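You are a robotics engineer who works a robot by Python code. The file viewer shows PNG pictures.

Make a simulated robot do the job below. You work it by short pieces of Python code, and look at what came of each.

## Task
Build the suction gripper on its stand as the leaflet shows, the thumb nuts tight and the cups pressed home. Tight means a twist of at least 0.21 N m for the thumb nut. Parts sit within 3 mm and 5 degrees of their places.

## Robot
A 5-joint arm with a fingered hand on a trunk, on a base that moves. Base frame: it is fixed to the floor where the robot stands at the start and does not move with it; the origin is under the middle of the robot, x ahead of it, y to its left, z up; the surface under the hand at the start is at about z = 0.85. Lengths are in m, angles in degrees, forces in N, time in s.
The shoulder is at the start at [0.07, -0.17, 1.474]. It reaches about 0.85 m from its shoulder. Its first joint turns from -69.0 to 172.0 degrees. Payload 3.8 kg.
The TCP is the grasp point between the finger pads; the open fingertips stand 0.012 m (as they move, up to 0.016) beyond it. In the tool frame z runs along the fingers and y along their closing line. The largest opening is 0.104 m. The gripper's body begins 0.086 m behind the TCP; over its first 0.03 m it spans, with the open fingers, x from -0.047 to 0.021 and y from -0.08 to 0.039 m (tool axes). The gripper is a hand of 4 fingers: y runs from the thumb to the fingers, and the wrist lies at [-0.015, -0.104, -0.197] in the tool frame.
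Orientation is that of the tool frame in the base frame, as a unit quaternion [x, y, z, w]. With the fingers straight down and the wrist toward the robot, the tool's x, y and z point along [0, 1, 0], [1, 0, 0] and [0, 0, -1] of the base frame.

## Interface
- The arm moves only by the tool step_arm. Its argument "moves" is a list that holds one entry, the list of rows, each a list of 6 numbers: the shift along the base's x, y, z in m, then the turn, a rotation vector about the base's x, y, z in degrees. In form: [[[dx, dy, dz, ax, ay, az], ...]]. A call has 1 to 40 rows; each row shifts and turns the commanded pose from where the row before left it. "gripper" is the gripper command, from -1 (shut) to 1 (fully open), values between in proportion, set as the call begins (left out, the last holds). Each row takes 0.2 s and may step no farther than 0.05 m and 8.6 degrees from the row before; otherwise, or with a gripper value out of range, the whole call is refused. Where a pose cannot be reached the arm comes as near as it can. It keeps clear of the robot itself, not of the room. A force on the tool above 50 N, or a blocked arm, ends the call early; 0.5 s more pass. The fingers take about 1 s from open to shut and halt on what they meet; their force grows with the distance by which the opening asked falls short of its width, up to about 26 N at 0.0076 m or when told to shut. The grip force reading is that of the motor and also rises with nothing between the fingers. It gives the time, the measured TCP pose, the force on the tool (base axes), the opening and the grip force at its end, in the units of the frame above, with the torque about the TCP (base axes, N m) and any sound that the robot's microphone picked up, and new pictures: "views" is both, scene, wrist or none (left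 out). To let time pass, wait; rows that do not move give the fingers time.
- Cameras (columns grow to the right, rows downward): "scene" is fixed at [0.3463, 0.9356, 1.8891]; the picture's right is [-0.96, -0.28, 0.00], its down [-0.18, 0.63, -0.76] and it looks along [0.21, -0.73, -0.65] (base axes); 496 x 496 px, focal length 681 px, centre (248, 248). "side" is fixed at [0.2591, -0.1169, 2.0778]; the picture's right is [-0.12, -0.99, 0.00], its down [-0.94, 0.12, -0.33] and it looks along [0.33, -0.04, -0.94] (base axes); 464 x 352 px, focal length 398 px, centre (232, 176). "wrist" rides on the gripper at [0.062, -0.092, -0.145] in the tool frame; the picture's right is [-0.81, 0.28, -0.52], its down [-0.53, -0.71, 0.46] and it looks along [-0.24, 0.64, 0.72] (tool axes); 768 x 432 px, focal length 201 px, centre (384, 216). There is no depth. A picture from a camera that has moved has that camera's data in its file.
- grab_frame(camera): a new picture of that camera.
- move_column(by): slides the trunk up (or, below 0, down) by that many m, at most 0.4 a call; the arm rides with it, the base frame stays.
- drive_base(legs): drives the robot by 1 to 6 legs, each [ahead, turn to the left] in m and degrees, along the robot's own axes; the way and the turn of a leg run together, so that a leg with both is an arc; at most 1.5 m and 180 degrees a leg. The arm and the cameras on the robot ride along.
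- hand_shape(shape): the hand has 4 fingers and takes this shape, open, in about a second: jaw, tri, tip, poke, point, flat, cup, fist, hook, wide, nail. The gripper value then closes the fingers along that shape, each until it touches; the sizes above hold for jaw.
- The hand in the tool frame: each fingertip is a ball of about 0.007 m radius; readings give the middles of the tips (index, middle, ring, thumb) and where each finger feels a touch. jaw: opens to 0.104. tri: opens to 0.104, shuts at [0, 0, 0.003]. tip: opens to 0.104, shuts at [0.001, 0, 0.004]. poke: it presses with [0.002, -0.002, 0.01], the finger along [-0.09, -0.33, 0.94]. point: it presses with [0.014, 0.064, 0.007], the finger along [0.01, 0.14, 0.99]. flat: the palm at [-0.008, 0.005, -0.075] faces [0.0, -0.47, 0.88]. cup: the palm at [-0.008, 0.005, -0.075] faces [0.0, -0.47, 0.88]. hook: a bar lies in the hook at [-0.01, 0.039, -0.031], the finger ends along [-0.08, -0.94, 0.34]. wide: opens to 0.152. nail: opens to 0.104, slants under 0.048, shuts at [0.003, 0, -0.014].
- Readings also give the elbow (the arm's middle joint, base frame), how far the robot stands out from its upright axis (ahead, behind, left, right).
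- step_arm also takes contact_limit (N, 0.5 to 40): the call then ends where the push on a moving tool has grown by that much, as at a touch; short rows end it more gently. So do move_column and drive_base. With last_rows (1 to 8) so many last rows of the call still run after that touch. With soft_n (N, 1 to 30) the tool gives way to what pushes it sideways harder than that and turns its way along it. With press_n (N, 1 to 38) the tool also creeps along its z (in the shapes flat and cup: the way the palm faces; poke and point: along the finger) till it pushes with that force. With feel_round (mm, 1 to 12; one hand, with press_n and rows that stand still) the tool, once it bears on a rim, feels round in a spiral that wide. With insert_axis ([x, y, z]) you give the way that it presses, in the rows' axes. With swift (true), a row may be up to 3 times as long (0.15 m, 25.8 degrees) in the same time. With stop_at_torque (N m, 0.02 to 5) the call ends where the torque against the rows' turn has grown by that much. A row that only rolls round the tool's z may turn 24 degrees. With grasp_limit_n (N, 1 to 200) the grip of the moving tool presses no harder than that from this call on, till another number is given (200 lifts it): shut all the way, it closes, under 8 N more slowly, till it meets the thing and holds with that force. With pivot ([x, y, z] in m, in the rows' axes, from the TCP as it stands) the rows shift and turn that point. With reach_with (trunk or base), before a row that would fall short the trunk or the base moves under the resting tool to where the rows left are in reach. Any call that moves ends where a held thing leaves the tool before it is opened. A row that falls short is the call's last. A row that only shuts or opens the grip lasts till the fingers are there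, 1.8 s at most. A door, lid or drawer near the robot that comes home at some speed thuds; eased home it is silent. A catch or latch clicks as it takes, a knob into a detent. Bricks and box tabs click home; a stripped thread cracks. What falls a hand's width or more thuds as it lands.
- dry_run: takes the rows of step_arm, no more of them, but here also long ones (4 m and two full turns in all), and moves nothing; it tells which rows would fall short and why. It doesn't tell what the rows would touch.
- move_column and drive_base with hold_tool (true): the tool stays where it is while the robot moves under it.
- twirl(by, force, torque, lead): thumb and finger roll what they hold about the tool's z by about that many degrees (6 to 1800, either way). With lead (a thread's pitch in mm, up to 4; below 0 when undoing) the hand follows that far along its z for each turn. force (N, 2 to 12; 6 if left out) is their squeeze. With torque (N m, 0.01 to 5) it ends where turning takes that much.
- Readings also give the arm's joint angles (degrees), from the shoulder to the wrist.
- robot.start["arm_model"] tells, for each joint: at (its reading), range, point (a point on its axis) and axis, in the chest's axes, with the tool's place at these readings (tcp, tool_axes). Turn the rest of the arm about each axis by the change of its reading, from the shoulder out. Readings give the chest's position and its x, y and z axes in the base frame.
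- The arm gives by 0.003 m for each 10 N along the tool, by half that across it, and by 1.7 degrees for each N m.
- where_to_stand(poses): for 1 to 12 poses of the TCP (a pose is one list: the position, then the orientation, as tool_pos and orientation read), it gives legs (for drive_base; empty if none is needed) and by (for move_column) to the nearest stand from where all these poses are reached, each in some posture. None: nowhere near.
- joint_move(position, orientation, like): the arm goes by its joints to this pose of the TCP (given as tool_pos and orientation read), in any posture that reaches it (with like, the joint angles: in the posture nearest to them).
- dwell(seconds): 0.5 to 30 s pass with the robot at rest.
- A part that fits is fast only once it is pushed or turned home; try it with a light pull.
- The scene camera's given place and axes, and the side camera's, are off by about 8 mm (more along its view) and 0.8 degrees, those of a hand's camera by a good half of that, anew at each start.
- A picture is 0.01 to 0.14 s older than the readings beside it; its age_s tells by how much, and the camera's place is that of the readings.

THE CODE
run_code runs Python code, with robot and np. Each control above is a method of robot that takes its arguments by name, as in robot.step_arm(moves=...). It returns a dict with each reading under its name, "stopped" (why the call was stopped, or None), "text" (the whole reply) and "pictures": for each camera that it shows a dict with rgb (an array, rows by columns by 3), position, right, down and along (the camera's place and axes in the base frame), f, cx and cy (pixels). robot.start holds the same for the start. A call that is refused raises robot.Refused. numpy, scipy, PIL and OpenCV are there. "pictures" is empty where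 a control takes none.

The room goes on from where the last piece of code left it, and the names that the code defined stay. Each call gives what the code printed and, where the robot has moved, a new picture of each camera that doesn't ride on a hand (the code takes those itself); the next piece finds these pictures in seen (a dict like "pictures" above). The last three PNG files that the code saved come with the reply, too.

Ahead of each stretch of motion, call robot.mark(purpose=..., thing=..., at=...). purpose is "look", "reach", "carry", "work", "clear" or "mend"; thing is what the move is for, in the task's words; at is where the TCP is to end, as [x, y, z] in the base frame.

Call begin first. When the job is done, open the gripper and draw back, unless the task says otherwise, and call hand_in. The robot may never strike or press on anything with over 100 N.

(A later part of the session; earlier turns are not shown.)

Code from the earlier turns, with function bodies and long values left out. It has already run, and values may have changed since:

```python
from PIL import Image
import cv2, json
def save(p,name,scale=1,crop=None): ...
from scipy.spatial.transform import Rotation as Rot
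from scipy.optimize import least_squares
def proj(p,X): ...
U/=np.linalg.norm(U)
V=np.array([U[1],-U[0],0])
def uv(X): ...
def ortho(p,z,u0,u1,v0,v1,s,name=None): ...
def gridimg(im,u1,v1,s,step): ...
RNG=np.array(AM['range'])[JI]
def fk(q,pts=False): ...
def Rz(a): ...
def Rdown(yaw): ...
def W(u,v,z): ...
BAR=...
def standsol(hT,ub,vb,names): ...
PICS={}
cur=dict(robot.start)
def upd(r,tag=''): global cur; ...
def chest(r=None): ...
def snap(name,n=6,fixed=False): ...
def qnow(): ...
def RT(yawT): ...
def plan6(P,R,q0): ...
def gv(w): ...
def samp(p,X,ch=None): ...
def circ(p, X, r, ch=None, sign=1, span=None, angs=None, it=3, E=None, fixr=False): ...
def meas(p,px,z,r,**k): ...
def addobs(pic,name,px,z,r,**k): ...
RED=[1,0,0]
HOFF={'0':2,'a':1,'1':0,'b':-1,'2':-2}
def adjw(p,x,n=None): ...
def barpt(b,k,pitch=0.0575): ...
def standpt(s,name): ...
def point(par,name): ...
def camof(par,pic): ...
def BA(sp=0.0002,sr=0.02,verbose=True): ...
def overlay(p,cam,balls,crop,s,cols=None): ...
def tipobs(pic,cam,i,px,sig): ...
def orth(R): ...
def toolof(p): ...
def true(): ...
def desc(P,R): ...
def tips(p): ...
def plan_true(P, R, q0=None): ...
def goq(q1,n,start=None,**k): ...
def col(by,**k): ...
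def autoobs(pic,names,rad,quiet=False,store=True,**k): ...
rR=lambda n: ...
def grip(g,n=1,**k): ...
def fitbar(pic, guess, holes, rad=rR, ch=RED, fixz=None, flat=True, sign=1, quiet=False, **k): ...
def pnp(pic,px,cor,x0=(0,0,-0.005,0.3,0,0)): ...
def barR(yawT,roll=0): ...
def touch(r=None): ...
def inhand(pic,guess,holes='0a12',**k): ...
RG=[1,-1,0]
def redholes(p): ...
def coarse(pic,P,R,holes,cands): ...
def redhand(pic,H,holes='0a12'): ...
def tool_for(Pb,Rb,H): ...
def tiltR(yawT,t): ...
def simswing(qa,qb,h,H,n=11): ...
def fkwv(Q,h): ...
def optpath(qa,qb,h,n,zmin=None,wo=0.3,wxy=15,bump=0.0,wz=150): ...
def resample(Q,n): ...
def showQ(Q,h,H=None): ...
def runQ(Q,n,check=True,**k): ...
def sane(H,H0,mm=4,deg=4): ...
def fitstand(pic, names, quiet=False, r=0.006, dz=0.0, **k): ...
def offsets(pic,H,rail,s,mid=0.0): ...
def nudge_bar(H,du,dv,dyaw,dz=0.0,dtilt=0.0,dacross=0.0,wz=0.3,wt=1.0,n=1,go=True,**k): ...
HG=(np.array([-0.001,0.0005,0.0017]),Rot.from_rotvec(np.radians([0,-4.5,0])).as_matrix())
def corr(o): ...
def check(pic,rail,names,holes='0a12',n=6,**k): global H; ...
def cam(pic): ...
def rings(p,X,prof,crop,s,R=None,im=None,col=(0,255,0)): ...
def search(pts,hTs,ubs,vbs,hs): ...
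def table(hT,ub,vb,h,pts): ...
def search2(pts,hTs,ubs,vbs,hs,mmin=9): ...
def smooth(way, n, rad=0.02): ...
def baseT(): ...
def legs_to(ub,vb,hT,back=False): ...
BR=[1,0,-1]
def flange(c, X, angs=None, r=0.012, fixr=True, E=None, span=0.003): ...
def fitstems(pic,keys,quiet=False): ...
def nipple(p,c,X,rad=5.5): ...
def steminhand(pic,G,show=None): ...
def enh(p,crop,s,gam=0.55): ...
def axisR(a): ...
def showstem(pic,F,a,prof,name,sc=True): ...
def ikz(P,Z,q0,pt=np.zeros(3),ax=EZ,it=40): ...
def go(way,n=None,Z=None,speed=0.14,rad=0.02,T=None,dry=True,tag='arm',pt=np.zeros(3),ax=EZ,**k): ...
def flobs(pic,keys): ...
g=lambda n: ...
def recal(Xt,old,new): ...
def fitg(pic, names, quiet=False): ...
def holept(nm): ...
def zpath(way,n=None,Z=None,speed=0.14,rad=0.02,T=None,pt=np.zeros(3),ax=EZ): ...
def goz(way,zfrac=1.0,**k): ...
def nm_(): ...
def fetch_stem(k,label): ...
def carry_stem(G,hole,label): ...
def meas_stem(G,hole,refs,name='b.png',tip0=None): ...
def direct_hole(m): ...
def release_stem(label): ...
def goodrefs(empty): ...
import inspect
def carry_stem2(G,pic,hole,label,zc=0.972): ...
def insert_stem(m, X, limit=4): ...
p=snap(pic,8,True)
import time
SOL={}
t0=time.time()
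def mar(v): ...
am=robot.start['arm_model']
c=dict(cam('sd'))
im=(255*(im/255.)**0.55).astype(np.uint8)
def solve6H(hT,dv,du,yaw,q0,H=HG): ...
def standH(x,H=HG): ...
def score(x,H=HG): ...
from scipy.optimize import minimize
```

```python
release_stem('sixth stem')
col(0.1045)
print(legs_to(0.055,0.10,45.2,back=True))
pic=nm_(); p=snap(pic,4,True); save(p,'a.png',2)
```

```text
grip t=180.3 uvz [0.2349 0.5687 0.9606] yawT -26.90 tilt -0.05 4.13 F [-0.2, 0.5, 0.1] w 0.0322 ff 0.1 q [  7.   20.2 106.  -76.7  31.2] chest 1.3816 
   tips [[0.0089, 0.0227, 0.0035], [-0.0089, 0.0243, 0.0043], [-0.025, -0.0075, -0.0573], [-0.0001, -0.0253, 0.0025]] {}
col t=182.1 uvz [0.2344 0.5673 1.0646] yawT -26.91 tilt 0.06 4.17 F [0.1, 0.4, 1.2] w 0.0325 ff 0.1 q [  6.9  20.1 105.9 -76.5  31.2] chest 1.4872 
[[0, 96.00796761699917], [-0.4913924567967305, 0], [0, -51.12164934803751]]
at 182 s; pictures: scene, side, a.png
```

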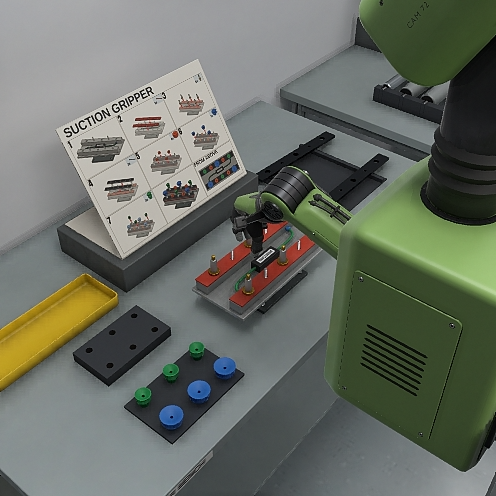

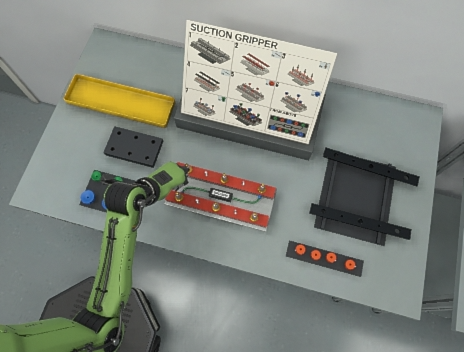

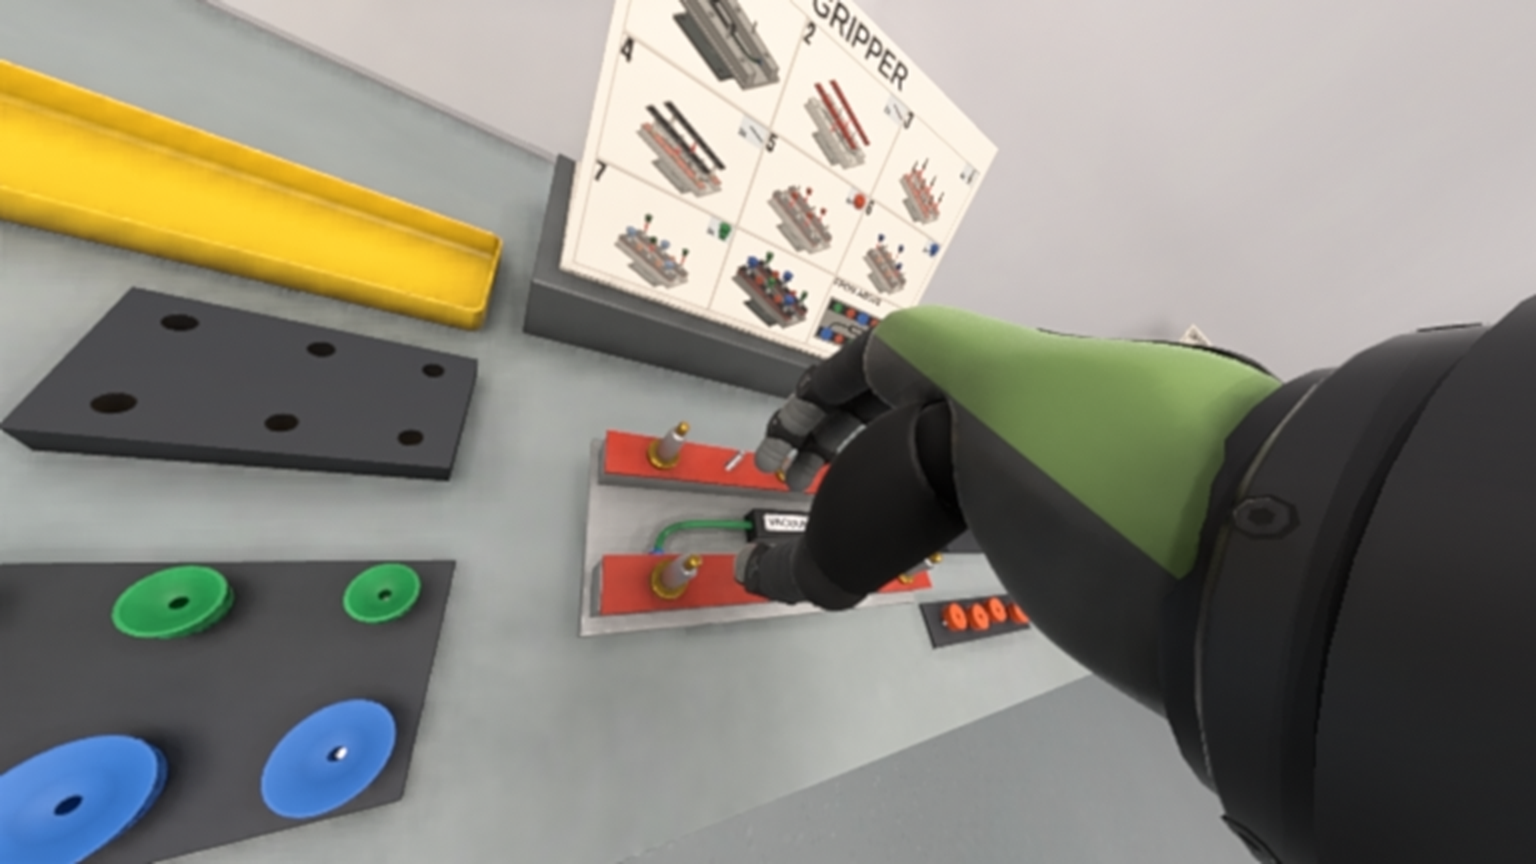

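```python
robot.mark(purpose='reach',thing='first black bar',at=list(map(float,W(-0.3095,0.665,0.8735))))
upd(robot.drive_base(legs=legs_to(0.055,0.10,45.2,back=True)),'drive'); print(baseT(), uv(chest()[0]))
pic=nm_(); p=snap(pic,6,True); save(p,'a.png',2)
for k,v in standH([baseT()[1],*uv(chest()[0])[:2]]).items(): print('  ',k,v[0][:5].round(1),'%.3f'%v[2])
```

```text
drive t=191.5 uvz [0.2064 0.6764 1.0648] yawT 17.95 tilt -0.15 4.06 F [0.0, -0.8, -0.1] w 0.0325 ff 0.1 q [  6.9  20.2 106.  -76.7  31.3] chest 1.4869 
(array([0.0585, 0.0896]), np.float64(45.01368173103833)) [0.056  0.0861 1.4869]
   KN [-45.   58.9  56.4   7.2  96.3] 1.435
   KF [-62.7  93.7  39.8  25.8 138.2] 1.219
   N [-10.   28.4 134.8 -97.8  58.2] 1.326
   F [ -5.2  26.8 101.9 -69.2  55.5] 1.447
at 192 s; pictures: scene, side, a.png
```

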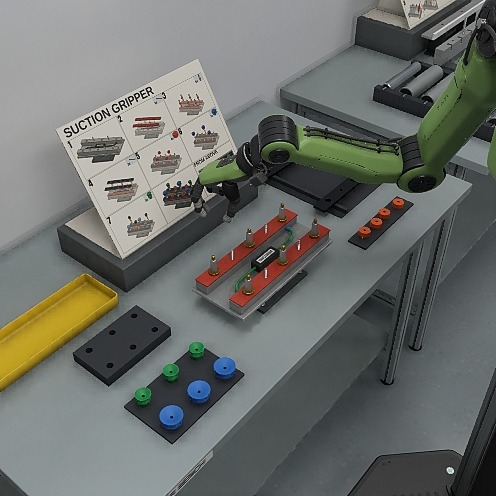

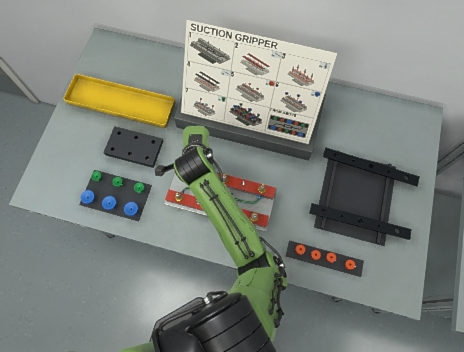

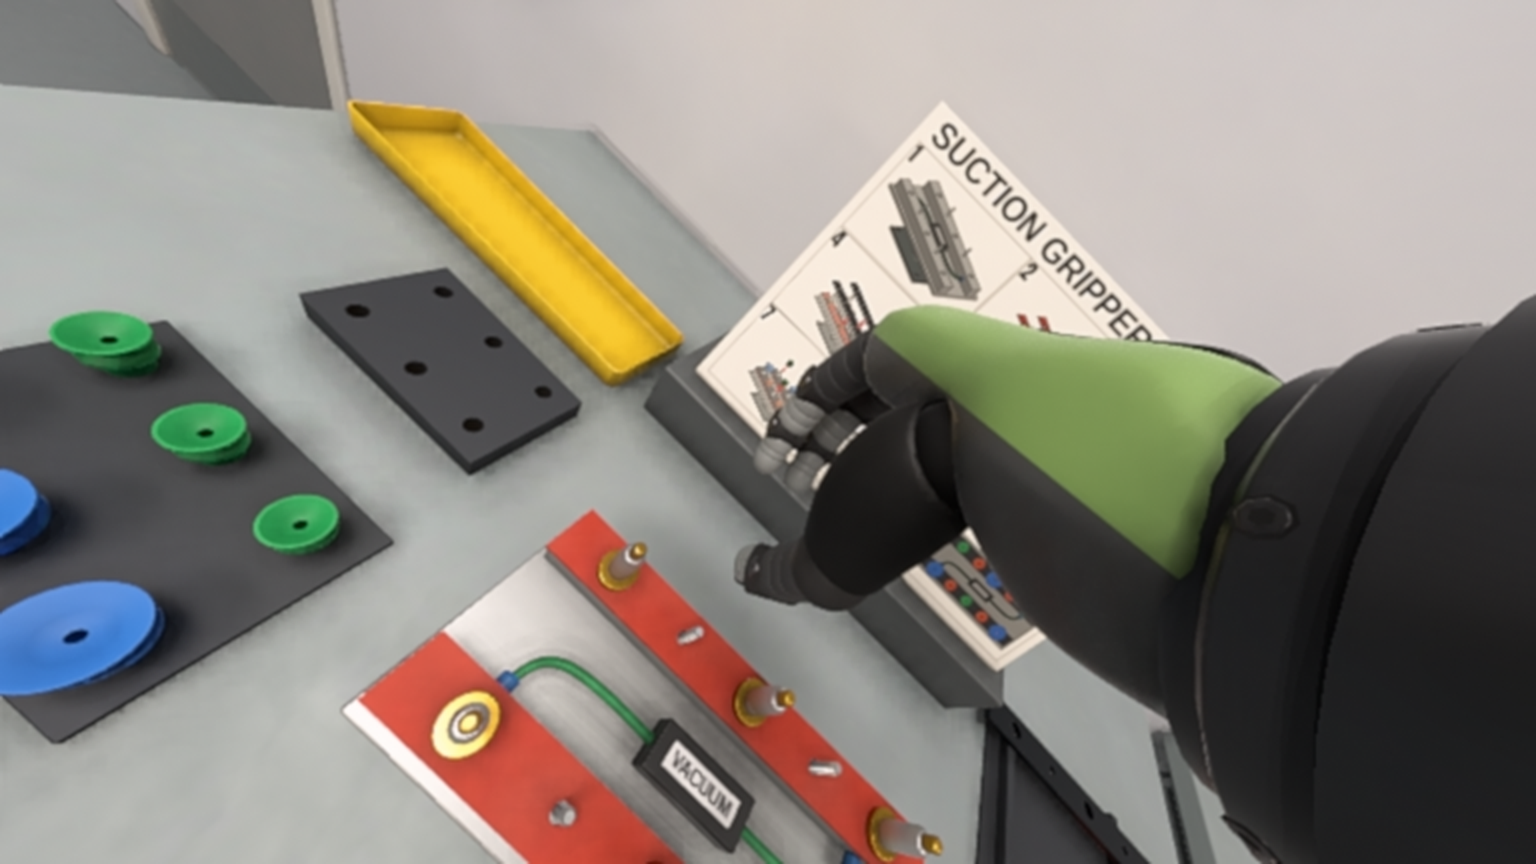

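```python
def boxd(Puv,lo,hi):
    lo=np.array(lo);hi=np.array(hi); d=np.maximum(lo-Puv,Puv-hi); return np.linalg.norm(np.clip(d,0,None),axis=-1)+np.minimum(d.max(-1),0)
BOX={'frame':((-0.04,0.545,0.8),(0.28,0.69,0.983)),'block':((-0.13,0.82,0.8),(0.35,1.1,0.93)),'leaf':((-0.125,0.845,0.8),(0.345,1.1,1.2)),'table':((-0.7,0.42,0.5),(0.9,1.1,0.877))}
UVM=np.array([U,V,[0,0,1]])
HANDP=np.array([[0.006,0.03,0.011],[-0.028,0.03,0.008],[0,-0.03,0.011],[0.006,0.07,-0.03],[-0.03,0.07,-0.03],[0,-0.06,-0.04],[0.062,-0.092,-0.12]])
def barpts(H): return np.array([H[0]+H[1]@np.array([x,y,0.005]) for x in (-0.155,-0.08,0,0.08,0.155) for y in (-0.017,0.017)])
def clear_(Q,h,pts):
    P,R=fkwv(Q,h); X=(P[:,None]+np.einsum('nij,kj->nki',R,pts))@UVM.T
    return np.stack([boxd(X,*b) for b in BOX.values()],-1)
def optpath2(qa,qb,h,n,pts,margin=0.03,wo=0.3,wxy=6,bump=0.0,wz=20,x0=None):
    s=np.linspace(0,1,n+1); (Pa,Pb),(Ra,Rb)=fkwv(np.array([qa,qb]),h)
    Pref=Pa+(Pb-Pa)*s[:,None]; Pref[:,2]+=bump*np.sin(np.pi*s)
    rv=Rot.from_matrix(Rb@Ra.T).as_rotvec(); Rref=Rot.from_rotvec(s[:,None]*rv).as_matrix()@Ra
    de=clear_(np.array([qa,qb]),h,pts).min(1)   # clearance at the two ends, per box
    M=np.minimum(margin,np.minimum(de[0]+0.25*s[:,None],de[1]+0.25*(1-s[:,None])))
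    def f(x):
        Q=np.vstack([qa,x.reshape(-1,5),qb]); P,R=fkwv(Q,h)
        eo=np.degrees(Rot.from_matrix(R@Rref.transpose(0,2,1)).as_rotvec())*[1,1,0.4]
        r=[(np.diff(Q,2,axis=0)*n*n/60).ravel(),(eo*wo).ravel(),((P-Pref)*[wxy,wxy,wz]).ravel(),(np.diff(P,2,axis=0)*n*n*4).ravel()]
        r.append((np.clip(M[:,None]-clear_(Q,h,pts),0,None)*1500).ravel())
        return np.concatenate(r)
    if x0 is None: x0=optpath(qa,qb,h,n,bump=bump)[1:-1]
    lo=np.tile(RNG[:,0]+1.5,n-1);hi=np.tile(RNG[:,1]-1.5,n-1)
    so=least_squares(f,np.clip(x0.ravel(),lo+1e-3,hi-1e-3),bounds=(lo,hi),max_nfev=60)
    return np.vstack([qa,so.x.reshape(-1,5),qb])
def showQ2(Q,h,pts):
    C=clear_(Q,h,pts).min(1)
    for q,P,R,c_ in zip(Q,*fkwv(Q,h),C): print(q.round(0),desc(P,R),(c_*1000).round(0))
KN=(W(-0.3095,0.665,0.870),barR(0))
Pt,Rt=tool_for(*KN,HG); qb,hb,e=plan6(Pt,Rt,(-45,58,56,7,96)); print(qb,hb,e)
h=chest()[0][2]; Q=optpath2(qnow(),qb,h,12,HANDP,margin=0.035,bump=0.03); showQ2(Q,h,HANDP)
```

```text
[-44.9825  58.7757  56.5218   7.0108  96.2115] 1.4345294442136998 1.1539593256410738e-13
[  7.  20. 106. -77.  31.] uvz [0.2061 0.6751 1.0649] yawT 17.85 tilt -0.10 4.09 [ 69. 168.  96. 175.]
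[  3.  26. 105. -72.  39.] uvz [0.168  0.6956 1.055 ] yawT 12.98 tilt 0.20 6.76 [ 58. 149.  78. 164.]
[ -1.  31. 104. -67.  47.] uvz [0.1295 0.7138 1.0459] yawT 9.03 tilt 0.63 9.19 [ 47. 133.  63. 153.]
[ -5.  37. 102. -61.  55.] uvz [0.0905 0.7292 1.0364] yawT 6.04 tilt 1.07 11.18 [ 39. 118.  50. 143.]
[-10.  42.  99. -55.  62.] uvz [0.051  0.7409 1.0256] yawT 4.00 tilt 1.42 12.55 [ 35. 103.  40. 131.]
[-15.  47.  96. -49.  69.] uvz [0.0107 0.748  1.0124] yawT 2.85 tilt 1.62 13.11 [ 34.  89.  34. 118.]
[-20.  51.  92. -42.  74.] uvz [-0.0309  0.7493  0.9959] yawT 2.38 tilt 1.71 12.70 [ 32.  73.  33. 102.]
[-25.  54.  87. -35.  79.] uvz [-0.0742  0.7458  0.9783] yawT 2.40 tilt 1.75 11.54 [44. 61. 35. 85.]
[-30.  56.  82. -27.  84.] uvz [-0.119   0.7377  0.9613] yawT 2.56 tilt 1.90 9.76 [82. 57. 44. 68.]
[-34.  58.  76. -18.  87.] uvz [-0.1652  0.7254  0.9463] yawT 2.58 tilt 2.28 7.54 [103.  69.  63.  54.]
[-38.  59.  70. -10.  91.] uvz [-0.2125  0.7088  0.9346] yawT 2.25 tilt 2.88 5.08 [138.  97. 106.  44.]
[-42.  59.  63.  -1.  94.] uvz [-0.2605  0.6885  0.927 ] yawT 1.43 tilt 3.66 2.52 [180. 143. 157.  38.]
[-45.  59.  57.   7.  96.] uvz [-0.3086  0.6645  0.9241] yawT -0.00 tilt 4.50 -0.00 [226. 196. 211.  36.]
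at 192 s; pictures: none, as the robot has not moved
```

```python
Q=optpath2(qnow(),qb,h,12,HANDP,margin=0.04,bump=0.03,wxy=18); print((clear_(Q,h,HANDP).min((0,1))*1000).round(0))
assert clear_(Q,h,HANDP).min()>0.03
upd(robot.hand_shape(shape='jaw'),'shape')
Q[0]=qnow()
runQ(Q,18,gripper=gv(0.052))
pic=nm_(); p=snap(pic,8,True); save(p,'a.png',2); print(cur['fingertips'])
```

```text
[38. 75. 39. 36.]
shape t=192.4 uvz [0.206  0.6759 1.0652] yawT 17.95 tilt -0.07 3.98 F [0.5, 0.1, -0.3] w 0.0953 ff 0.0 q [  6.9  20.1 106.  -76.7  31.2] chest 1.4869 
arm t=196.5 uvz [-0.3105  0.6658  0.9238] yawT 0.19 tilt 4.90 0.10 F [-0.5, 0.3, 0.2] w 0.0518 ff 0.0 q [-44.7  58.5  55.7   7.9  96. ] chest 1.4869 
[[0.0057, 0.0332, 0.0042], [-0.0102, 0.0332, 0.0048], [-0.0286, 0.0346, 0.0001], [0.0, -0.034, 0.0027]]
at 197 s; pictures: scene, side, a.png
```

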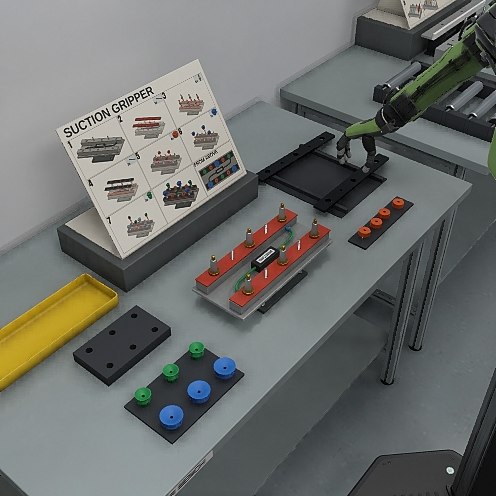

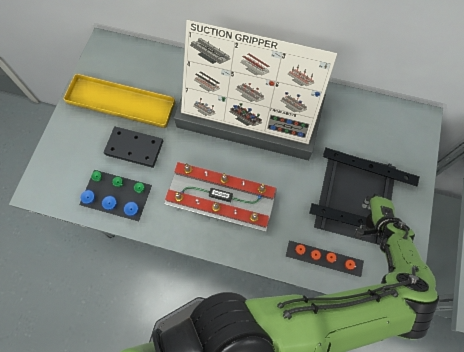

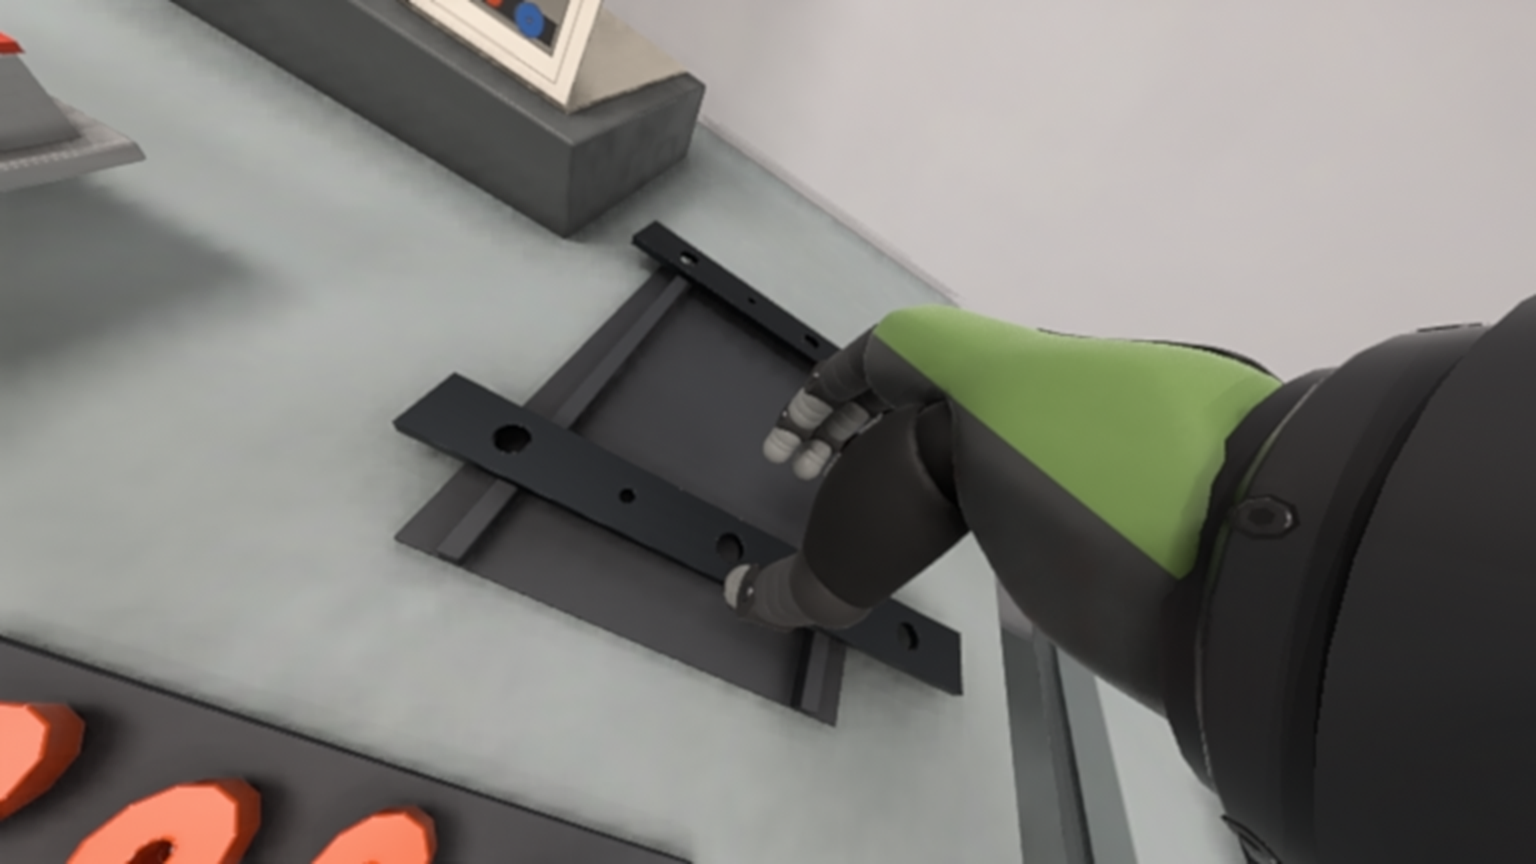

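```python
print(HOFF, RED,RG,BR)
Image.fromarray(enh(p,(185,175,495,365),5,0.45)).save('a.png')
```

```text
{'0': 2, 'a': 1, '1': 0, 'b': -1, '2': -2} [1, 0, 0] [1, -1, 0] [1, 0, -1]
at 197 s; pictures: a.png
```

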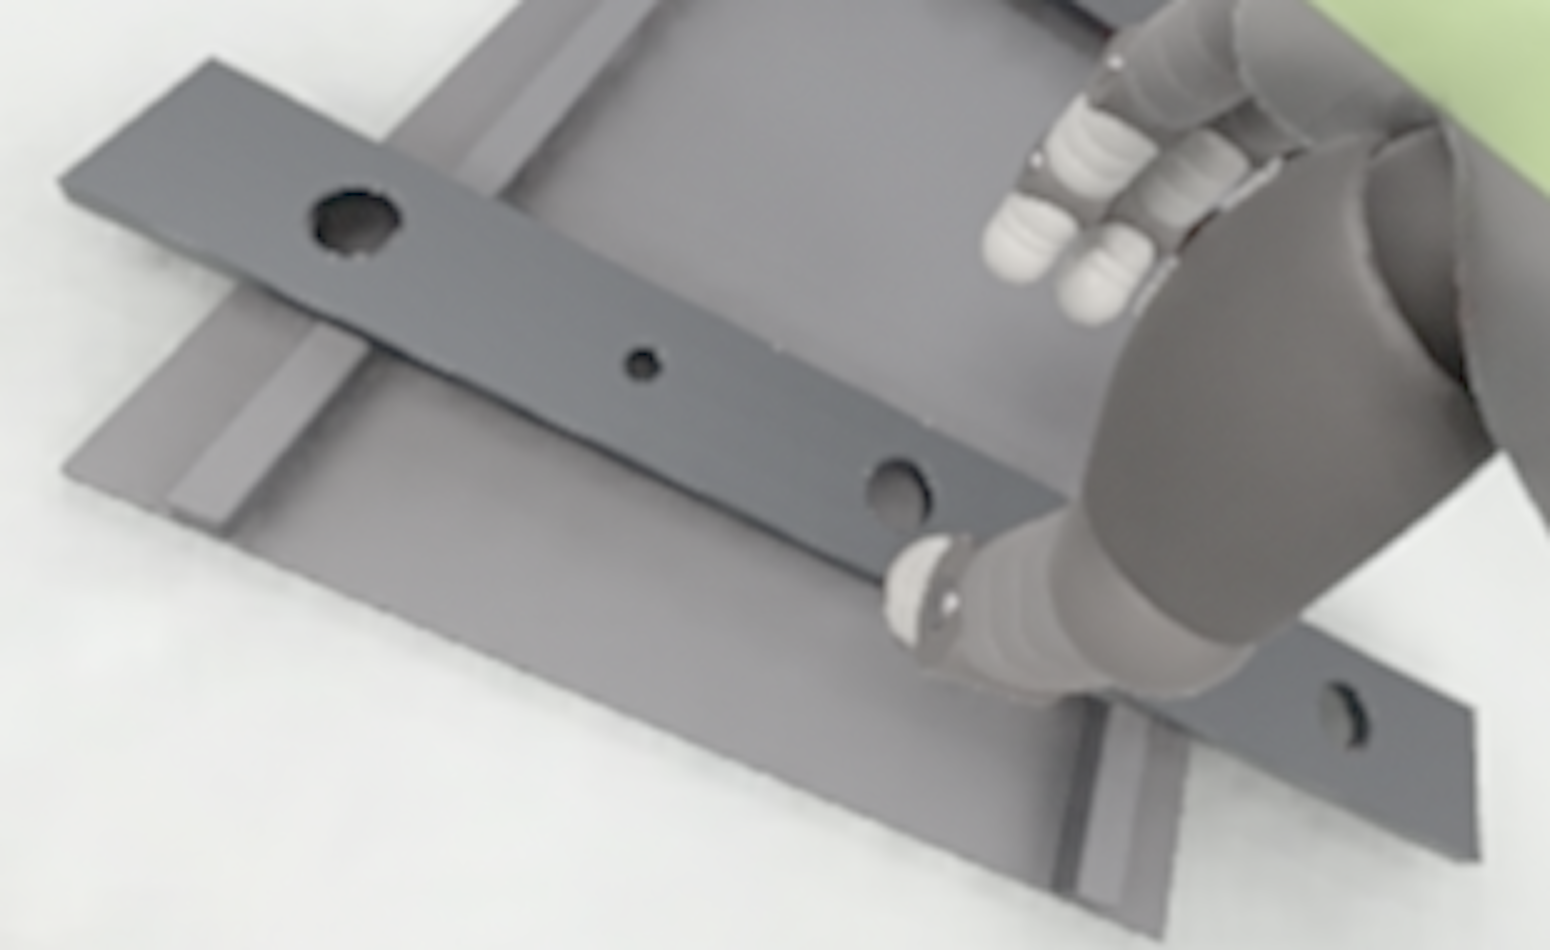

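```python
from scipy.ndimage import map_coordinates, gaussian_filter
from matplotlib.path import Path as MP
KD=dict(L=0.155,Wd=0.017,T=0.008,rB=0.008,rS=0.00375)
def kmodel(D,holes='0a1b2'):
    # returns points (n,3), outward directions (n,3), group names, polarity (+1 brighter outward, 0 either)
    P=[];N=[];Gp=[]
    for x in np.linspace(-0.98,0.98,70)*D['L']:
        P.append([x,D['Wd'],0]);N.append([0,1,0]);Gp.append('far')
        P.append([x,-D['Wd'],D['T']]);N.append([0,-1,0]);Gp.append('nearbot')
        P.append([x,-D['Wd'],0]);N.append([0,-1,0]);Gp.append('neartop')
    for y in np.linspace(-0.85,0.85,10)*D['Wd']:
        P.append([D['L'],y,0]);N.append([1,0,0]);Gp.append('left'); P.append([-D['L'],y,0]);N.append([-1,0,0]);Gp.append('right')
    for h in holes:
        r=D['rB'] if h in '012' else D['rS']
        for a in np.radians(np.arange(0,360,15 if h in '012' else 30)):
            P.append([HOFF[h]*0.0575+r*np.cos(a),r*np.sin(a),0]);N.append([np.cos(a),np.sin(a),0]);Gp.append('h'+h)
    return np.array(P),np.array(N),np.array(Gp)
def edgesearch(g,q,nrm,pol,span):
    ts=np.linspace(-span,span,int(span*8)+1); S=q[:,None]+nrm[:,None]*ts[None,:,None]
    v=map_coordinates(g,[S[...,1]-0.5,S[...,0]-0.5],order=3,mode='nearest'); d=np.gradient(v,ts,axis=1)
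    d=np.where(pol[:,None]==0,np.abs(d),d*pol[:,None]); i=d.argmax(1); mx=d.max(1)
    wv=np.clip(d-0.6*mx[:,None],0,None)*(np.abs(ts[None]-ts[i][:,None])<1.2)+1e-12
    return (wv*ts).sum(1)/wv.sum(1),mx,(i>0)&(i<len(ts)-1)
def fitk(pic,guess,D=None,free=(),flat=False,mask=None,holes='0a12',spans=(4,2,1.5),pols=None,draw=None,rollw=0.5,skip=(),quiet=False):
    D=dict(KD if D is None else D); c=cam(pic); g=np.log(PICS[pic]['f32'].mean(-1)+8); P,R=guess
    pol0={'far':1,'nearbot':1,'neartop':-1,'left':1,'right':1,'h0':0,'ha':0,'h1':0,'hb':0,'h2':0}; pol0.update(pols or {}); Rg=R
    for sp in spans:
        M,N,Gp=kmodel(D,holes); X=P+M@R.T; q=proj(c,X); tg=np.cross(N,[0,0,1.]); t=proj(c,X+1e-4*tg@R.T)-q; t/=np.linalg.norm(t,axis=1)[:,None]
        nrm=np.c_[t[:,1],-t[:,0]]; nrm*=np.sign(((proj(c,X+1e-4*N@R.T)-q)*nrm).sum(1))[:,None]
        off,mx,ok=edgesearch(g,q,nrm,np.array([pol0[k] for k in Gp]),sp)
        ok&=(mx>0.05)&(q[:,0]>3)&(q[:,0]<765)&(q[:,1]>3)&(q[:,1]<429)&~np.isin(Gp,skip)
        if mask is not None:
            for mk_ in mask: ok&=~MP(mk_).contains_points(q)
        if sp>2: ok&=Gp!='neartop'
        ob=q+nrm*off[:,None]
        def mk(x):
            D2=dict(D); 
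            for k,v in zip(free,x[6:]): D2[k]=D[k]+v/1000
            return P+R@x[:3]/1000,R@Rot.from_rotvec(np.radians(x[3:6])).as_matrix(),D2
        def f(x):
            P2,R2,D2=mk(x); M2=kmodel(D2,holes)[0] if free else M
            r=[((proj(c,P2+M2[ok]@R2.T)-ob[ok])*nrm[ok]).sum(1)]
            if flat: r.append([R2[2,0]*3000,R2[2,1]*3000])
            else: r.append([np.degrees(Rot.from_matrix(Rg.T@R2).as_rotvec()[0])*rollw*0.2])
            return np.concatenate(r)
        s=least_squares(f,np.zeros(6+len(free)),loss='cauchy',f_scale=0.2); P,R,D=mk(s.x)
    res=s.fun[:ok.sum()]
    if not quiet: print('  fit',{k:(int((Gp[ok]==k).sum()),round(float(np.median(res[Gp[ok]==k])),2),round(float(np.median(np.abs(res[Gp[ok]==k]))),2)) for k in dict.fromkeys(Gp[ok].tolist())},{k:round(D[k]*1000,2) for k in free})
    if draw:
        M=kmodel(D,holes)[0]; q=proj(c,P+M@R.T); x0,y0=np.clip(q.min(0)-8,0,None).astype(int); x1,y1=np.minimum(q.max(0)+8,[768,432]).astype(int); sc=max(2,int(1600/(x1-x0)))
        im=enh(PICS[pic],(x0,y0,x1,y1),sc,0.5)
        for a,o in zip((q-[x0,y0])*sc,ok): cv2.circle(im,(int(a[0]),int(a[1])),1,(0,255,0) if o else (255,0,0),-1)
        Image.fromarray(im).save(draw)
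    return P,R,D
HM=np.array([(358,280),(372,278),(398,272),(402,240),(430,190),(500,190),(500,300),(448,300),(425,318),(385,318),(360,308)])
Pk,Rk,D=fitk(pic,(W(-0.3095,0.665,0.874),barR(0)),free=('L','Wd','T','rB','rS'),flat=True,mask=[HM],draw='a.png'); print(desc(Pk,Rk))
```

```text
Traceback (most recent call last):
  File "code113", line 2, in <module>
    from matplotlib.path import Path as MP
ModuleNotFoundError: No module named 'matplotlib'
at 197 s; pictures: none, as the robot has not moved
```

```python
from scipy.ndimage import map_coordinates, gaussian_filter
def inpoly(poly,q): 
    pl=np.array(poly,np.float32); return np.array([cv2.pointPolygonTest(pl,(float(a),float(b)),False)>=0 for a,b in q])
KD=dict(L=0.155,Wd=0.017,T=0.008,rB=0.008,rS=0.00375)
def kmodel(D,holes='0a1b2'):
    P=[];N=[];Gp=[]
    for x in np.linspace(-0.98,0.98,70)*D['L']:
        P.append([x,D['Wd'],0]);N.append([0,1,0]);Gp.append('far')
        P.append([x,-D['Wd'],D['T']]);N.append([0,-1,0]);Gp.append('nearbot')
        P.append([x,-D['Wd'],0]);N.append([0,-1,0]);Gp.append('neartop')
    for y in np.linspace(-0.85,0.85,10)*D['Wd']:
        P.append([D['L'],y,0]);N.append([1,0,0]);Gp.append('left'); P.append([-D['L'],y,0]);N.append([-1,0,0]);Gp.append('right')
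    for h in holes:
        r=D['rB'] if h in '012' else D['rS']
        for a in np.radians(np.arange(0,360,15 if h in '012' else 30)):
            P.append([HOFF[h]*0.0575+r*np.cos(a),r*np.sin(a),0]);N.append([np.cos(a),np.sin(a),0]);Gp.append('h'+h)
    return np.array(P),np.array(N),np.array(Gp)
def edgesearch(g,q,nrm,pol,span):
    ts=np.linspace(-span,span,int(span*8)+1); S=q[:,None]+nrm[:,None]*ts[None,:,None]
    v=map_coordinates(g,[S[...,1]-0.5,S[...,0]-0.5],order=3,mode='nearest'); d=np.gradient(v,ts,axis=1)
    d=np.where(pol[:,None]==0,np.abs(d),d*pol[:,None]); i=d.argmax(1); mx=d.max(1)
    wv=np.clip(d-0.6*mx[:,None],0,None)*(np.abs(ts[None]-ts[i][:,None])<1.2)+1e-12
    return (wv*ts).sum(1)/wv.sum(1),mx,(i>0)&(i<len(ts)-1)
def fitk(pic,guess,D=None,free=(),flat=False,mask=None,holes='0a12',spans=(4,2,1.5),pols=None,draw=None,rollw=0.5,skip=(),quiet=False,thr=2.0):
    D=dict(KD if D is None else D); c=cam(pic); g=PICS[pic]['f32'].mean(-1); P,R=guess
    pol0={'far':1,'nearbot':1,'neartop':-1,'left':1,'right':1,'h0':0,'ha':0,'h1':0,'hb':0,'h2':0}; pol0.update(pols or {}); Rg=R
    for sp in spans:
        M,N,Gp=kmodel(D,holes); X=P+M@R.T; q=proj(c,X); tg=np.cross(N,[0,0,1.]); t=proj(c,X+1e-4*tg@R.T)-q; t/=np.linalg.norm(t,axis=1)[:,None]
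        nrm=np.c_[t[:,1],-t[:,0]]; nrm*=np.sign(((proj(c,X+1e-4*N@R.T)-q)*nrm).sum(1))[:,None]
        off,mx,ok=edgesearch(g,q,nrm,np.array([pol0[k] for k in Gp]),sp)
        ok&=(mx>thr)&(q[:,0]>3)&(q[:,0]<765)&(q[:,1]>3)&(q[:,1]<429)&~np.isin(Gp,skip)
        if mask is not None:
            for mk_ in mask: ok&=~inpoly(mk_,q)
        if sp>2: ok&=Gp!='neartop'
        ob=q+nrm*off[:,None]
        def mk(x):
            D2=dict(D); 
            for k,v in zip(free,x[6:]): D2[k]=D[k]+v/1000
            return P+R@x[:3]/1000,R@Rot.from_rotvec(np.radians(x[3:6])).as_matrix(),D2
        def f(x):
            P2,R2,D2=mk(x); M2=kmodel(D2,holes)[0] if free else M
            r=[((proj(c,P2+M2[ok]@R2.T)-ob[ok])*nrm[ok]).sum(1)]
            if flat: r.append([R2[2,0]*3000,R2[2,1]*3000])
            else: r.append([np.degrees(Rot.from_matrix(Rg.T@R2).as_rotvec()[0])*rollw*0.2])
            r.append(x[6:]*0.01)
            return np.concatenate(r)
        s=least_squares(f,np.zeros(6+len(free)),loss='soft_l1' if sp>2 else 'cauchy',f_scale=0.2); P,R,D=mk(s.x)
    res=s.fun[:ok.sum()]
    if not quiet: print('  fit',{k:(int((Gp[ok]==k).sum()),round(float(np.median(res[Gp[ok]==k])),2),round(float(np.median(np.abs(res[Gp[ok]==k]))),2)) for k in dict.fromkeys(Gp[ok].tolist())},{k:round(D[k]*1000,2) for k in free})
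    if draw:
        M=kmodel(D,holes)[0]; q=proj(c,P+M@R.T); x0,y0=np.clip(q.min(0)-8,0,None).astype(int); x1,y1=np.minimum(q.max(0)+8,[768,432]).astype(int); sc=max(2,int(1600/(x1-x0)))
        im=enh(PICS[pic],(x0,y0,x1,y1),sc,0.5)
        for a,o in zip((q-[x0,y0])*sc,ok): cv2.circle(im,(int(a[0]),int(a[1])),1,(0,255,0) if o else (255,0,0),-1)
        Image.fromarray(im).save(draw)
    return P,R,D
HM=np.array([(358,280),(372,278),(398,272),(402,240),(430,190),(500,190),(500,300),(448,300),(425,318),(385,318),(360,308)])
Pk,Rk,D=fitk(pic,(W(-0.3095,0.665,0.874),barR(0)),free=('L','Wd','T','rB','rS'),flat=True,mask=[HM],draw='a.png'); print(desc(Pk,Rk))
```

```text
fit {'far': (50, 0.07, 0.16), 'nearbot': (56, 0.01, 0.09), 'neartop': (38, -0.04, 0.17), 'left': (10, -0.0, 0.04), 'right': (10, -0.02, 0.07), 'h0': (24, 0.05, 0.12), 'ha': (12, -0.0, 0.11), 'h1': (18, -0.07, 0.21), 'h2': (22, 0.05, 0.13)} {'L': np.float64(154.64), 'Wd': np.float64(17.01), 'T': np.float64(6.45), 'rB': np.float64(7.38), 'rS': np.float64(3.53)}
uvz [-0.3098  0.6632  0.8735] yawT -0.06 tilt 0.00 -0.00
at 197 s; pictures: a.png
```

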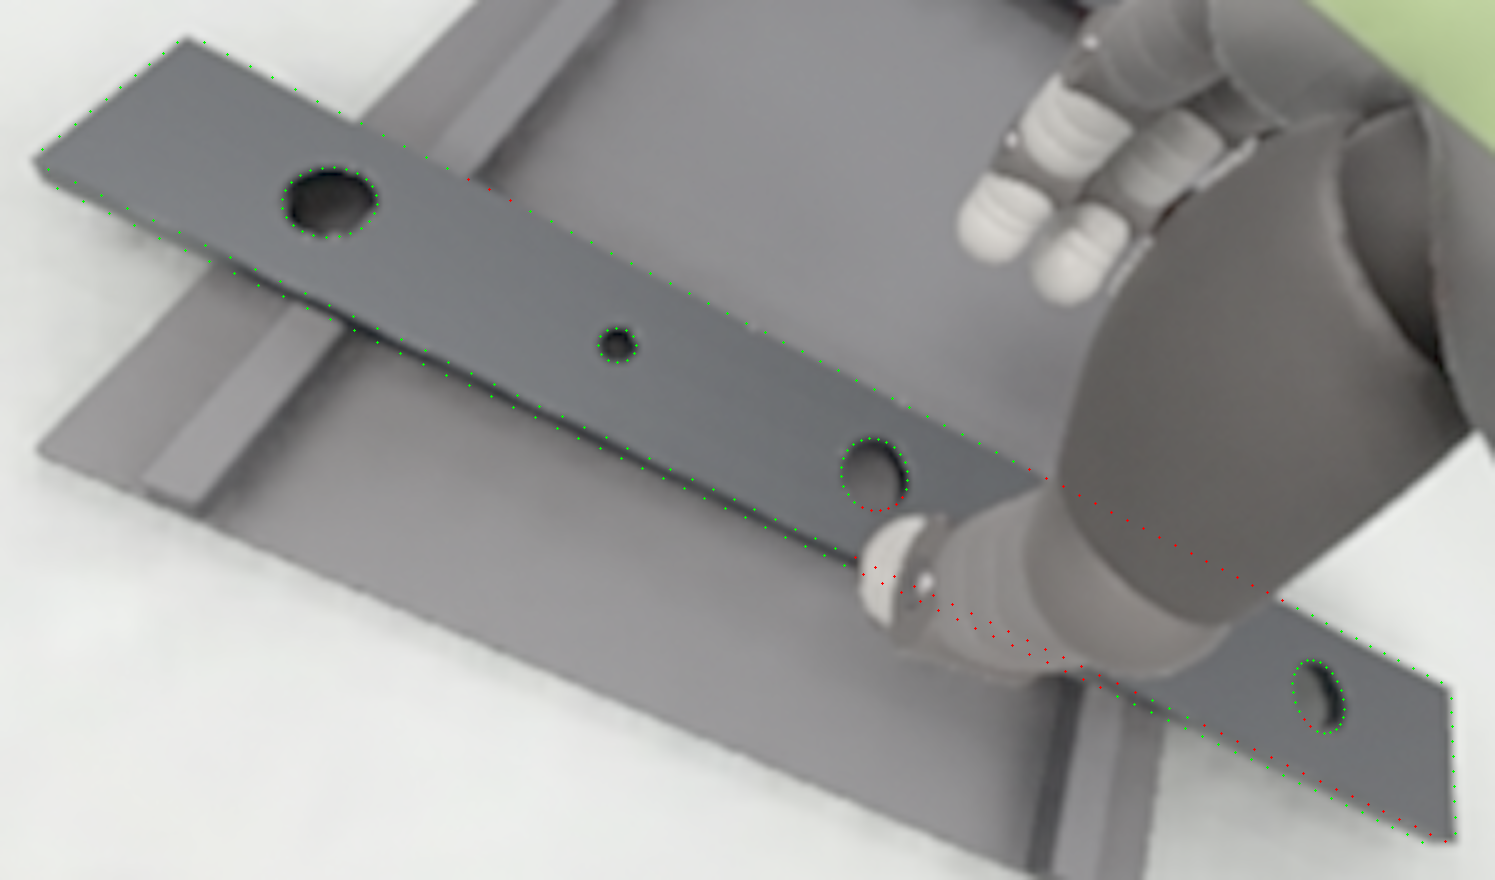

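```python
KD.update(L=0.1547,Wd=0.017,T=0.0065,rB=0.0074,rS=0.0035)
names=list(PICS.keys()); print(names[-6:])
pd=[n for n in names if n!='tmp'][-2]; pp=PICS[pd]; print(pd, desc(*toolof(pp)))
ims=[enh(pp,(210,338,256,384),16,0.8),enh(pp,(292,258,338,304),16,0.8)]
ims2=[enh(pp,(360,328,406,374),16,0.8),enh(pp,(428,386,474,432),16,0.8)]
Image.fromarray(np.vstack([np.hstack(ims),np.hstack(ims2)])).save('a.png')
```

```text
['p65', 'p66', 'p67', 'p68', 'p69', 'p70']
p69 uvz [0.2085 0.6763 1.0645] yawT 17.91 tilt -0.03 4.18
at 197 s; pictures: a.png
```

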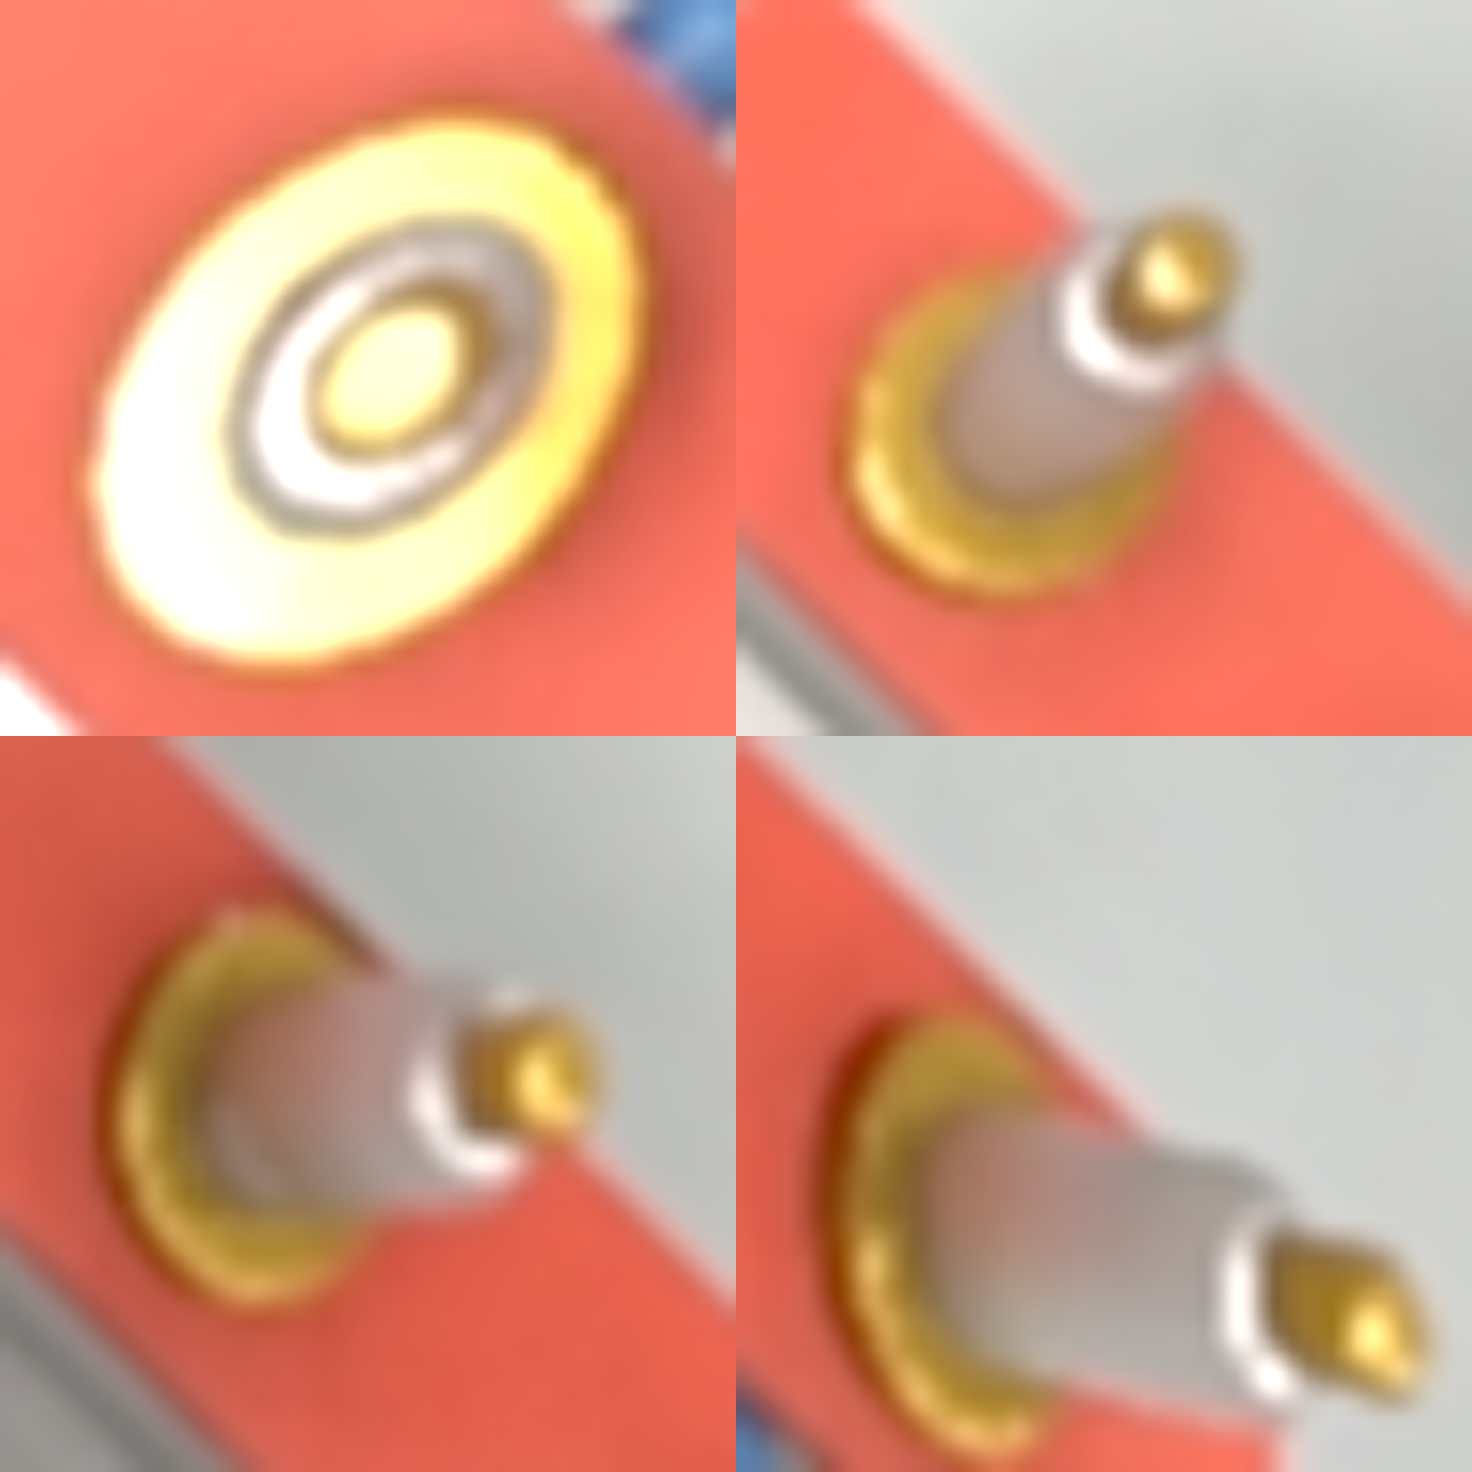

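```python
HK=(np.array([-0.001,0.0005,0.0]),HG[1])
Pt,Rt=toolof(PICS[pic]); print('tool by camera',desc(Pt,Rt))
Pg,Rg=tool_for(Pk,Rk,HK); print('grasp',desc(Pg,Rg), uv(Pg-Pt)*1000)
print('bar in tool',Rt.T@(Pk-Pt),np.degrees(Rot.from_matrix(Rt.T@Rk).as_rotvec()))
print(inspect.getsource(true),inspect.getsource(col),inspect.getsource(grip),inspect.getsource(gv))
```

```text
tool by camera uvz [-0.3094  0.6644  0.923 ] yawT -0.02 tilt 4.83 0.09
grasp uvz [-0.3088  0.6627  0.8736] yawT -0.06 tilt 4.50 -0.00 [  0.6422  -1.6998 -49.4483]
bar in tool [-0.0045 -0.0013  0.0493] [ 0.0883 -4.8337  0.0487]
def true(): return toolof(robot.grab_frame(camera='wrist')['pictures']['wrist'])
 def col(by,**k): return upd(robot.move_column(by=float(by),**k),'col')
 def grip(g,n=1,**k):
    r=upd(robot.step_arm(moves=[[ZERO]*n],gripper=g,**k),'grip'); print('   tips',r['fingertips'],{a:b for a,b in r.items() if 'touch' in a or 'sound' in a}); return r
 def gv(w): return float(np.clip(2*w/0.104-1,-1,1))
at 197 s; pictures: none, as the robot has not moved
```

```python
col(-0.0494)
pic=nm_(); p=snap(pic,4); Pt,Rt=toolof(p)
P2,R2,_=fitk(pic,(Pk,Rk),flat=True,mask=[np.array([(345,268),(372,262),(372,215),(430,190),(500,190),(500,300),(448,300),(425,318),(385,318),(355,308)])],holes='0a',draw='a.png'); print(desc(P2,R2))
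Hn=(Rt.T@(P2-Pt),Rt.T@R2); print('bar in tool',Hn[0],np.degrees(Rot.from_matrix(Hn[1]).as_rotvec()))
if abs(Hn[0][2])<0.0015:
    grip(gv(0.028),2)
    pic=nm_(); p=snap(pic,6); Image.fromarray(enh(p,(330,215,430,315),10,0.5)).save('b.png')
```

```text
col t=197.7 uvz [-0.3101  0.6658  0.8754] yawT 0.04 tilt 4.55 -0.01 F [-0.2, 0.2, 0.0] w 0.0518 ff 0.1 q [-44.6  58.5  55.8   7.6  95.8] chest 1.4387 
  fit {'nearbot': (49, -0.15, 0.2), 'far': (33, 0.02, 0.19), 'neartop': (39, 0.15, 0.23), 'left': (10, 0.09, 0.09), 'right': (10, -0.01, 0.06), 'h0': (24, -0.06, 0.18), 'ha': (12, 0.04, 0.27)} {}
uvz [-0.3101  0.6648  0.8731] yawT -0.01 tilt -0.00 -0.00
bar in tool [-0.0012 -0.0018  0.001 ] [ 0.204  -4.547   0.0239]
grip t=200.0 uvz [-0.3098  0.6659  0.875 ] yawT 0.03 tilt 4.58 0.15 F [0.8, 0.5, 1.8] w 0.0309 ff 9.6 q [-44.4  58.4  55.7   7.7  95.6] chest 1.4387 
   tips [[0.0069, 0.0229, 0.0042], [-0.0114, 0.0228, 0.0045], [-0.028, 0.0221, 0.0012], [0.0008, -0.0219, 0.0031]] {'touch': [[0.006, 0.0182, 0.0042], [-0.0112, 0.0173, 0.0031], [-0.0275, 0.0171, 0.0003], [0.001, -0.0159, 0.0023]]}
at 200 s; pictures: scene, side, a.png, b.png
```

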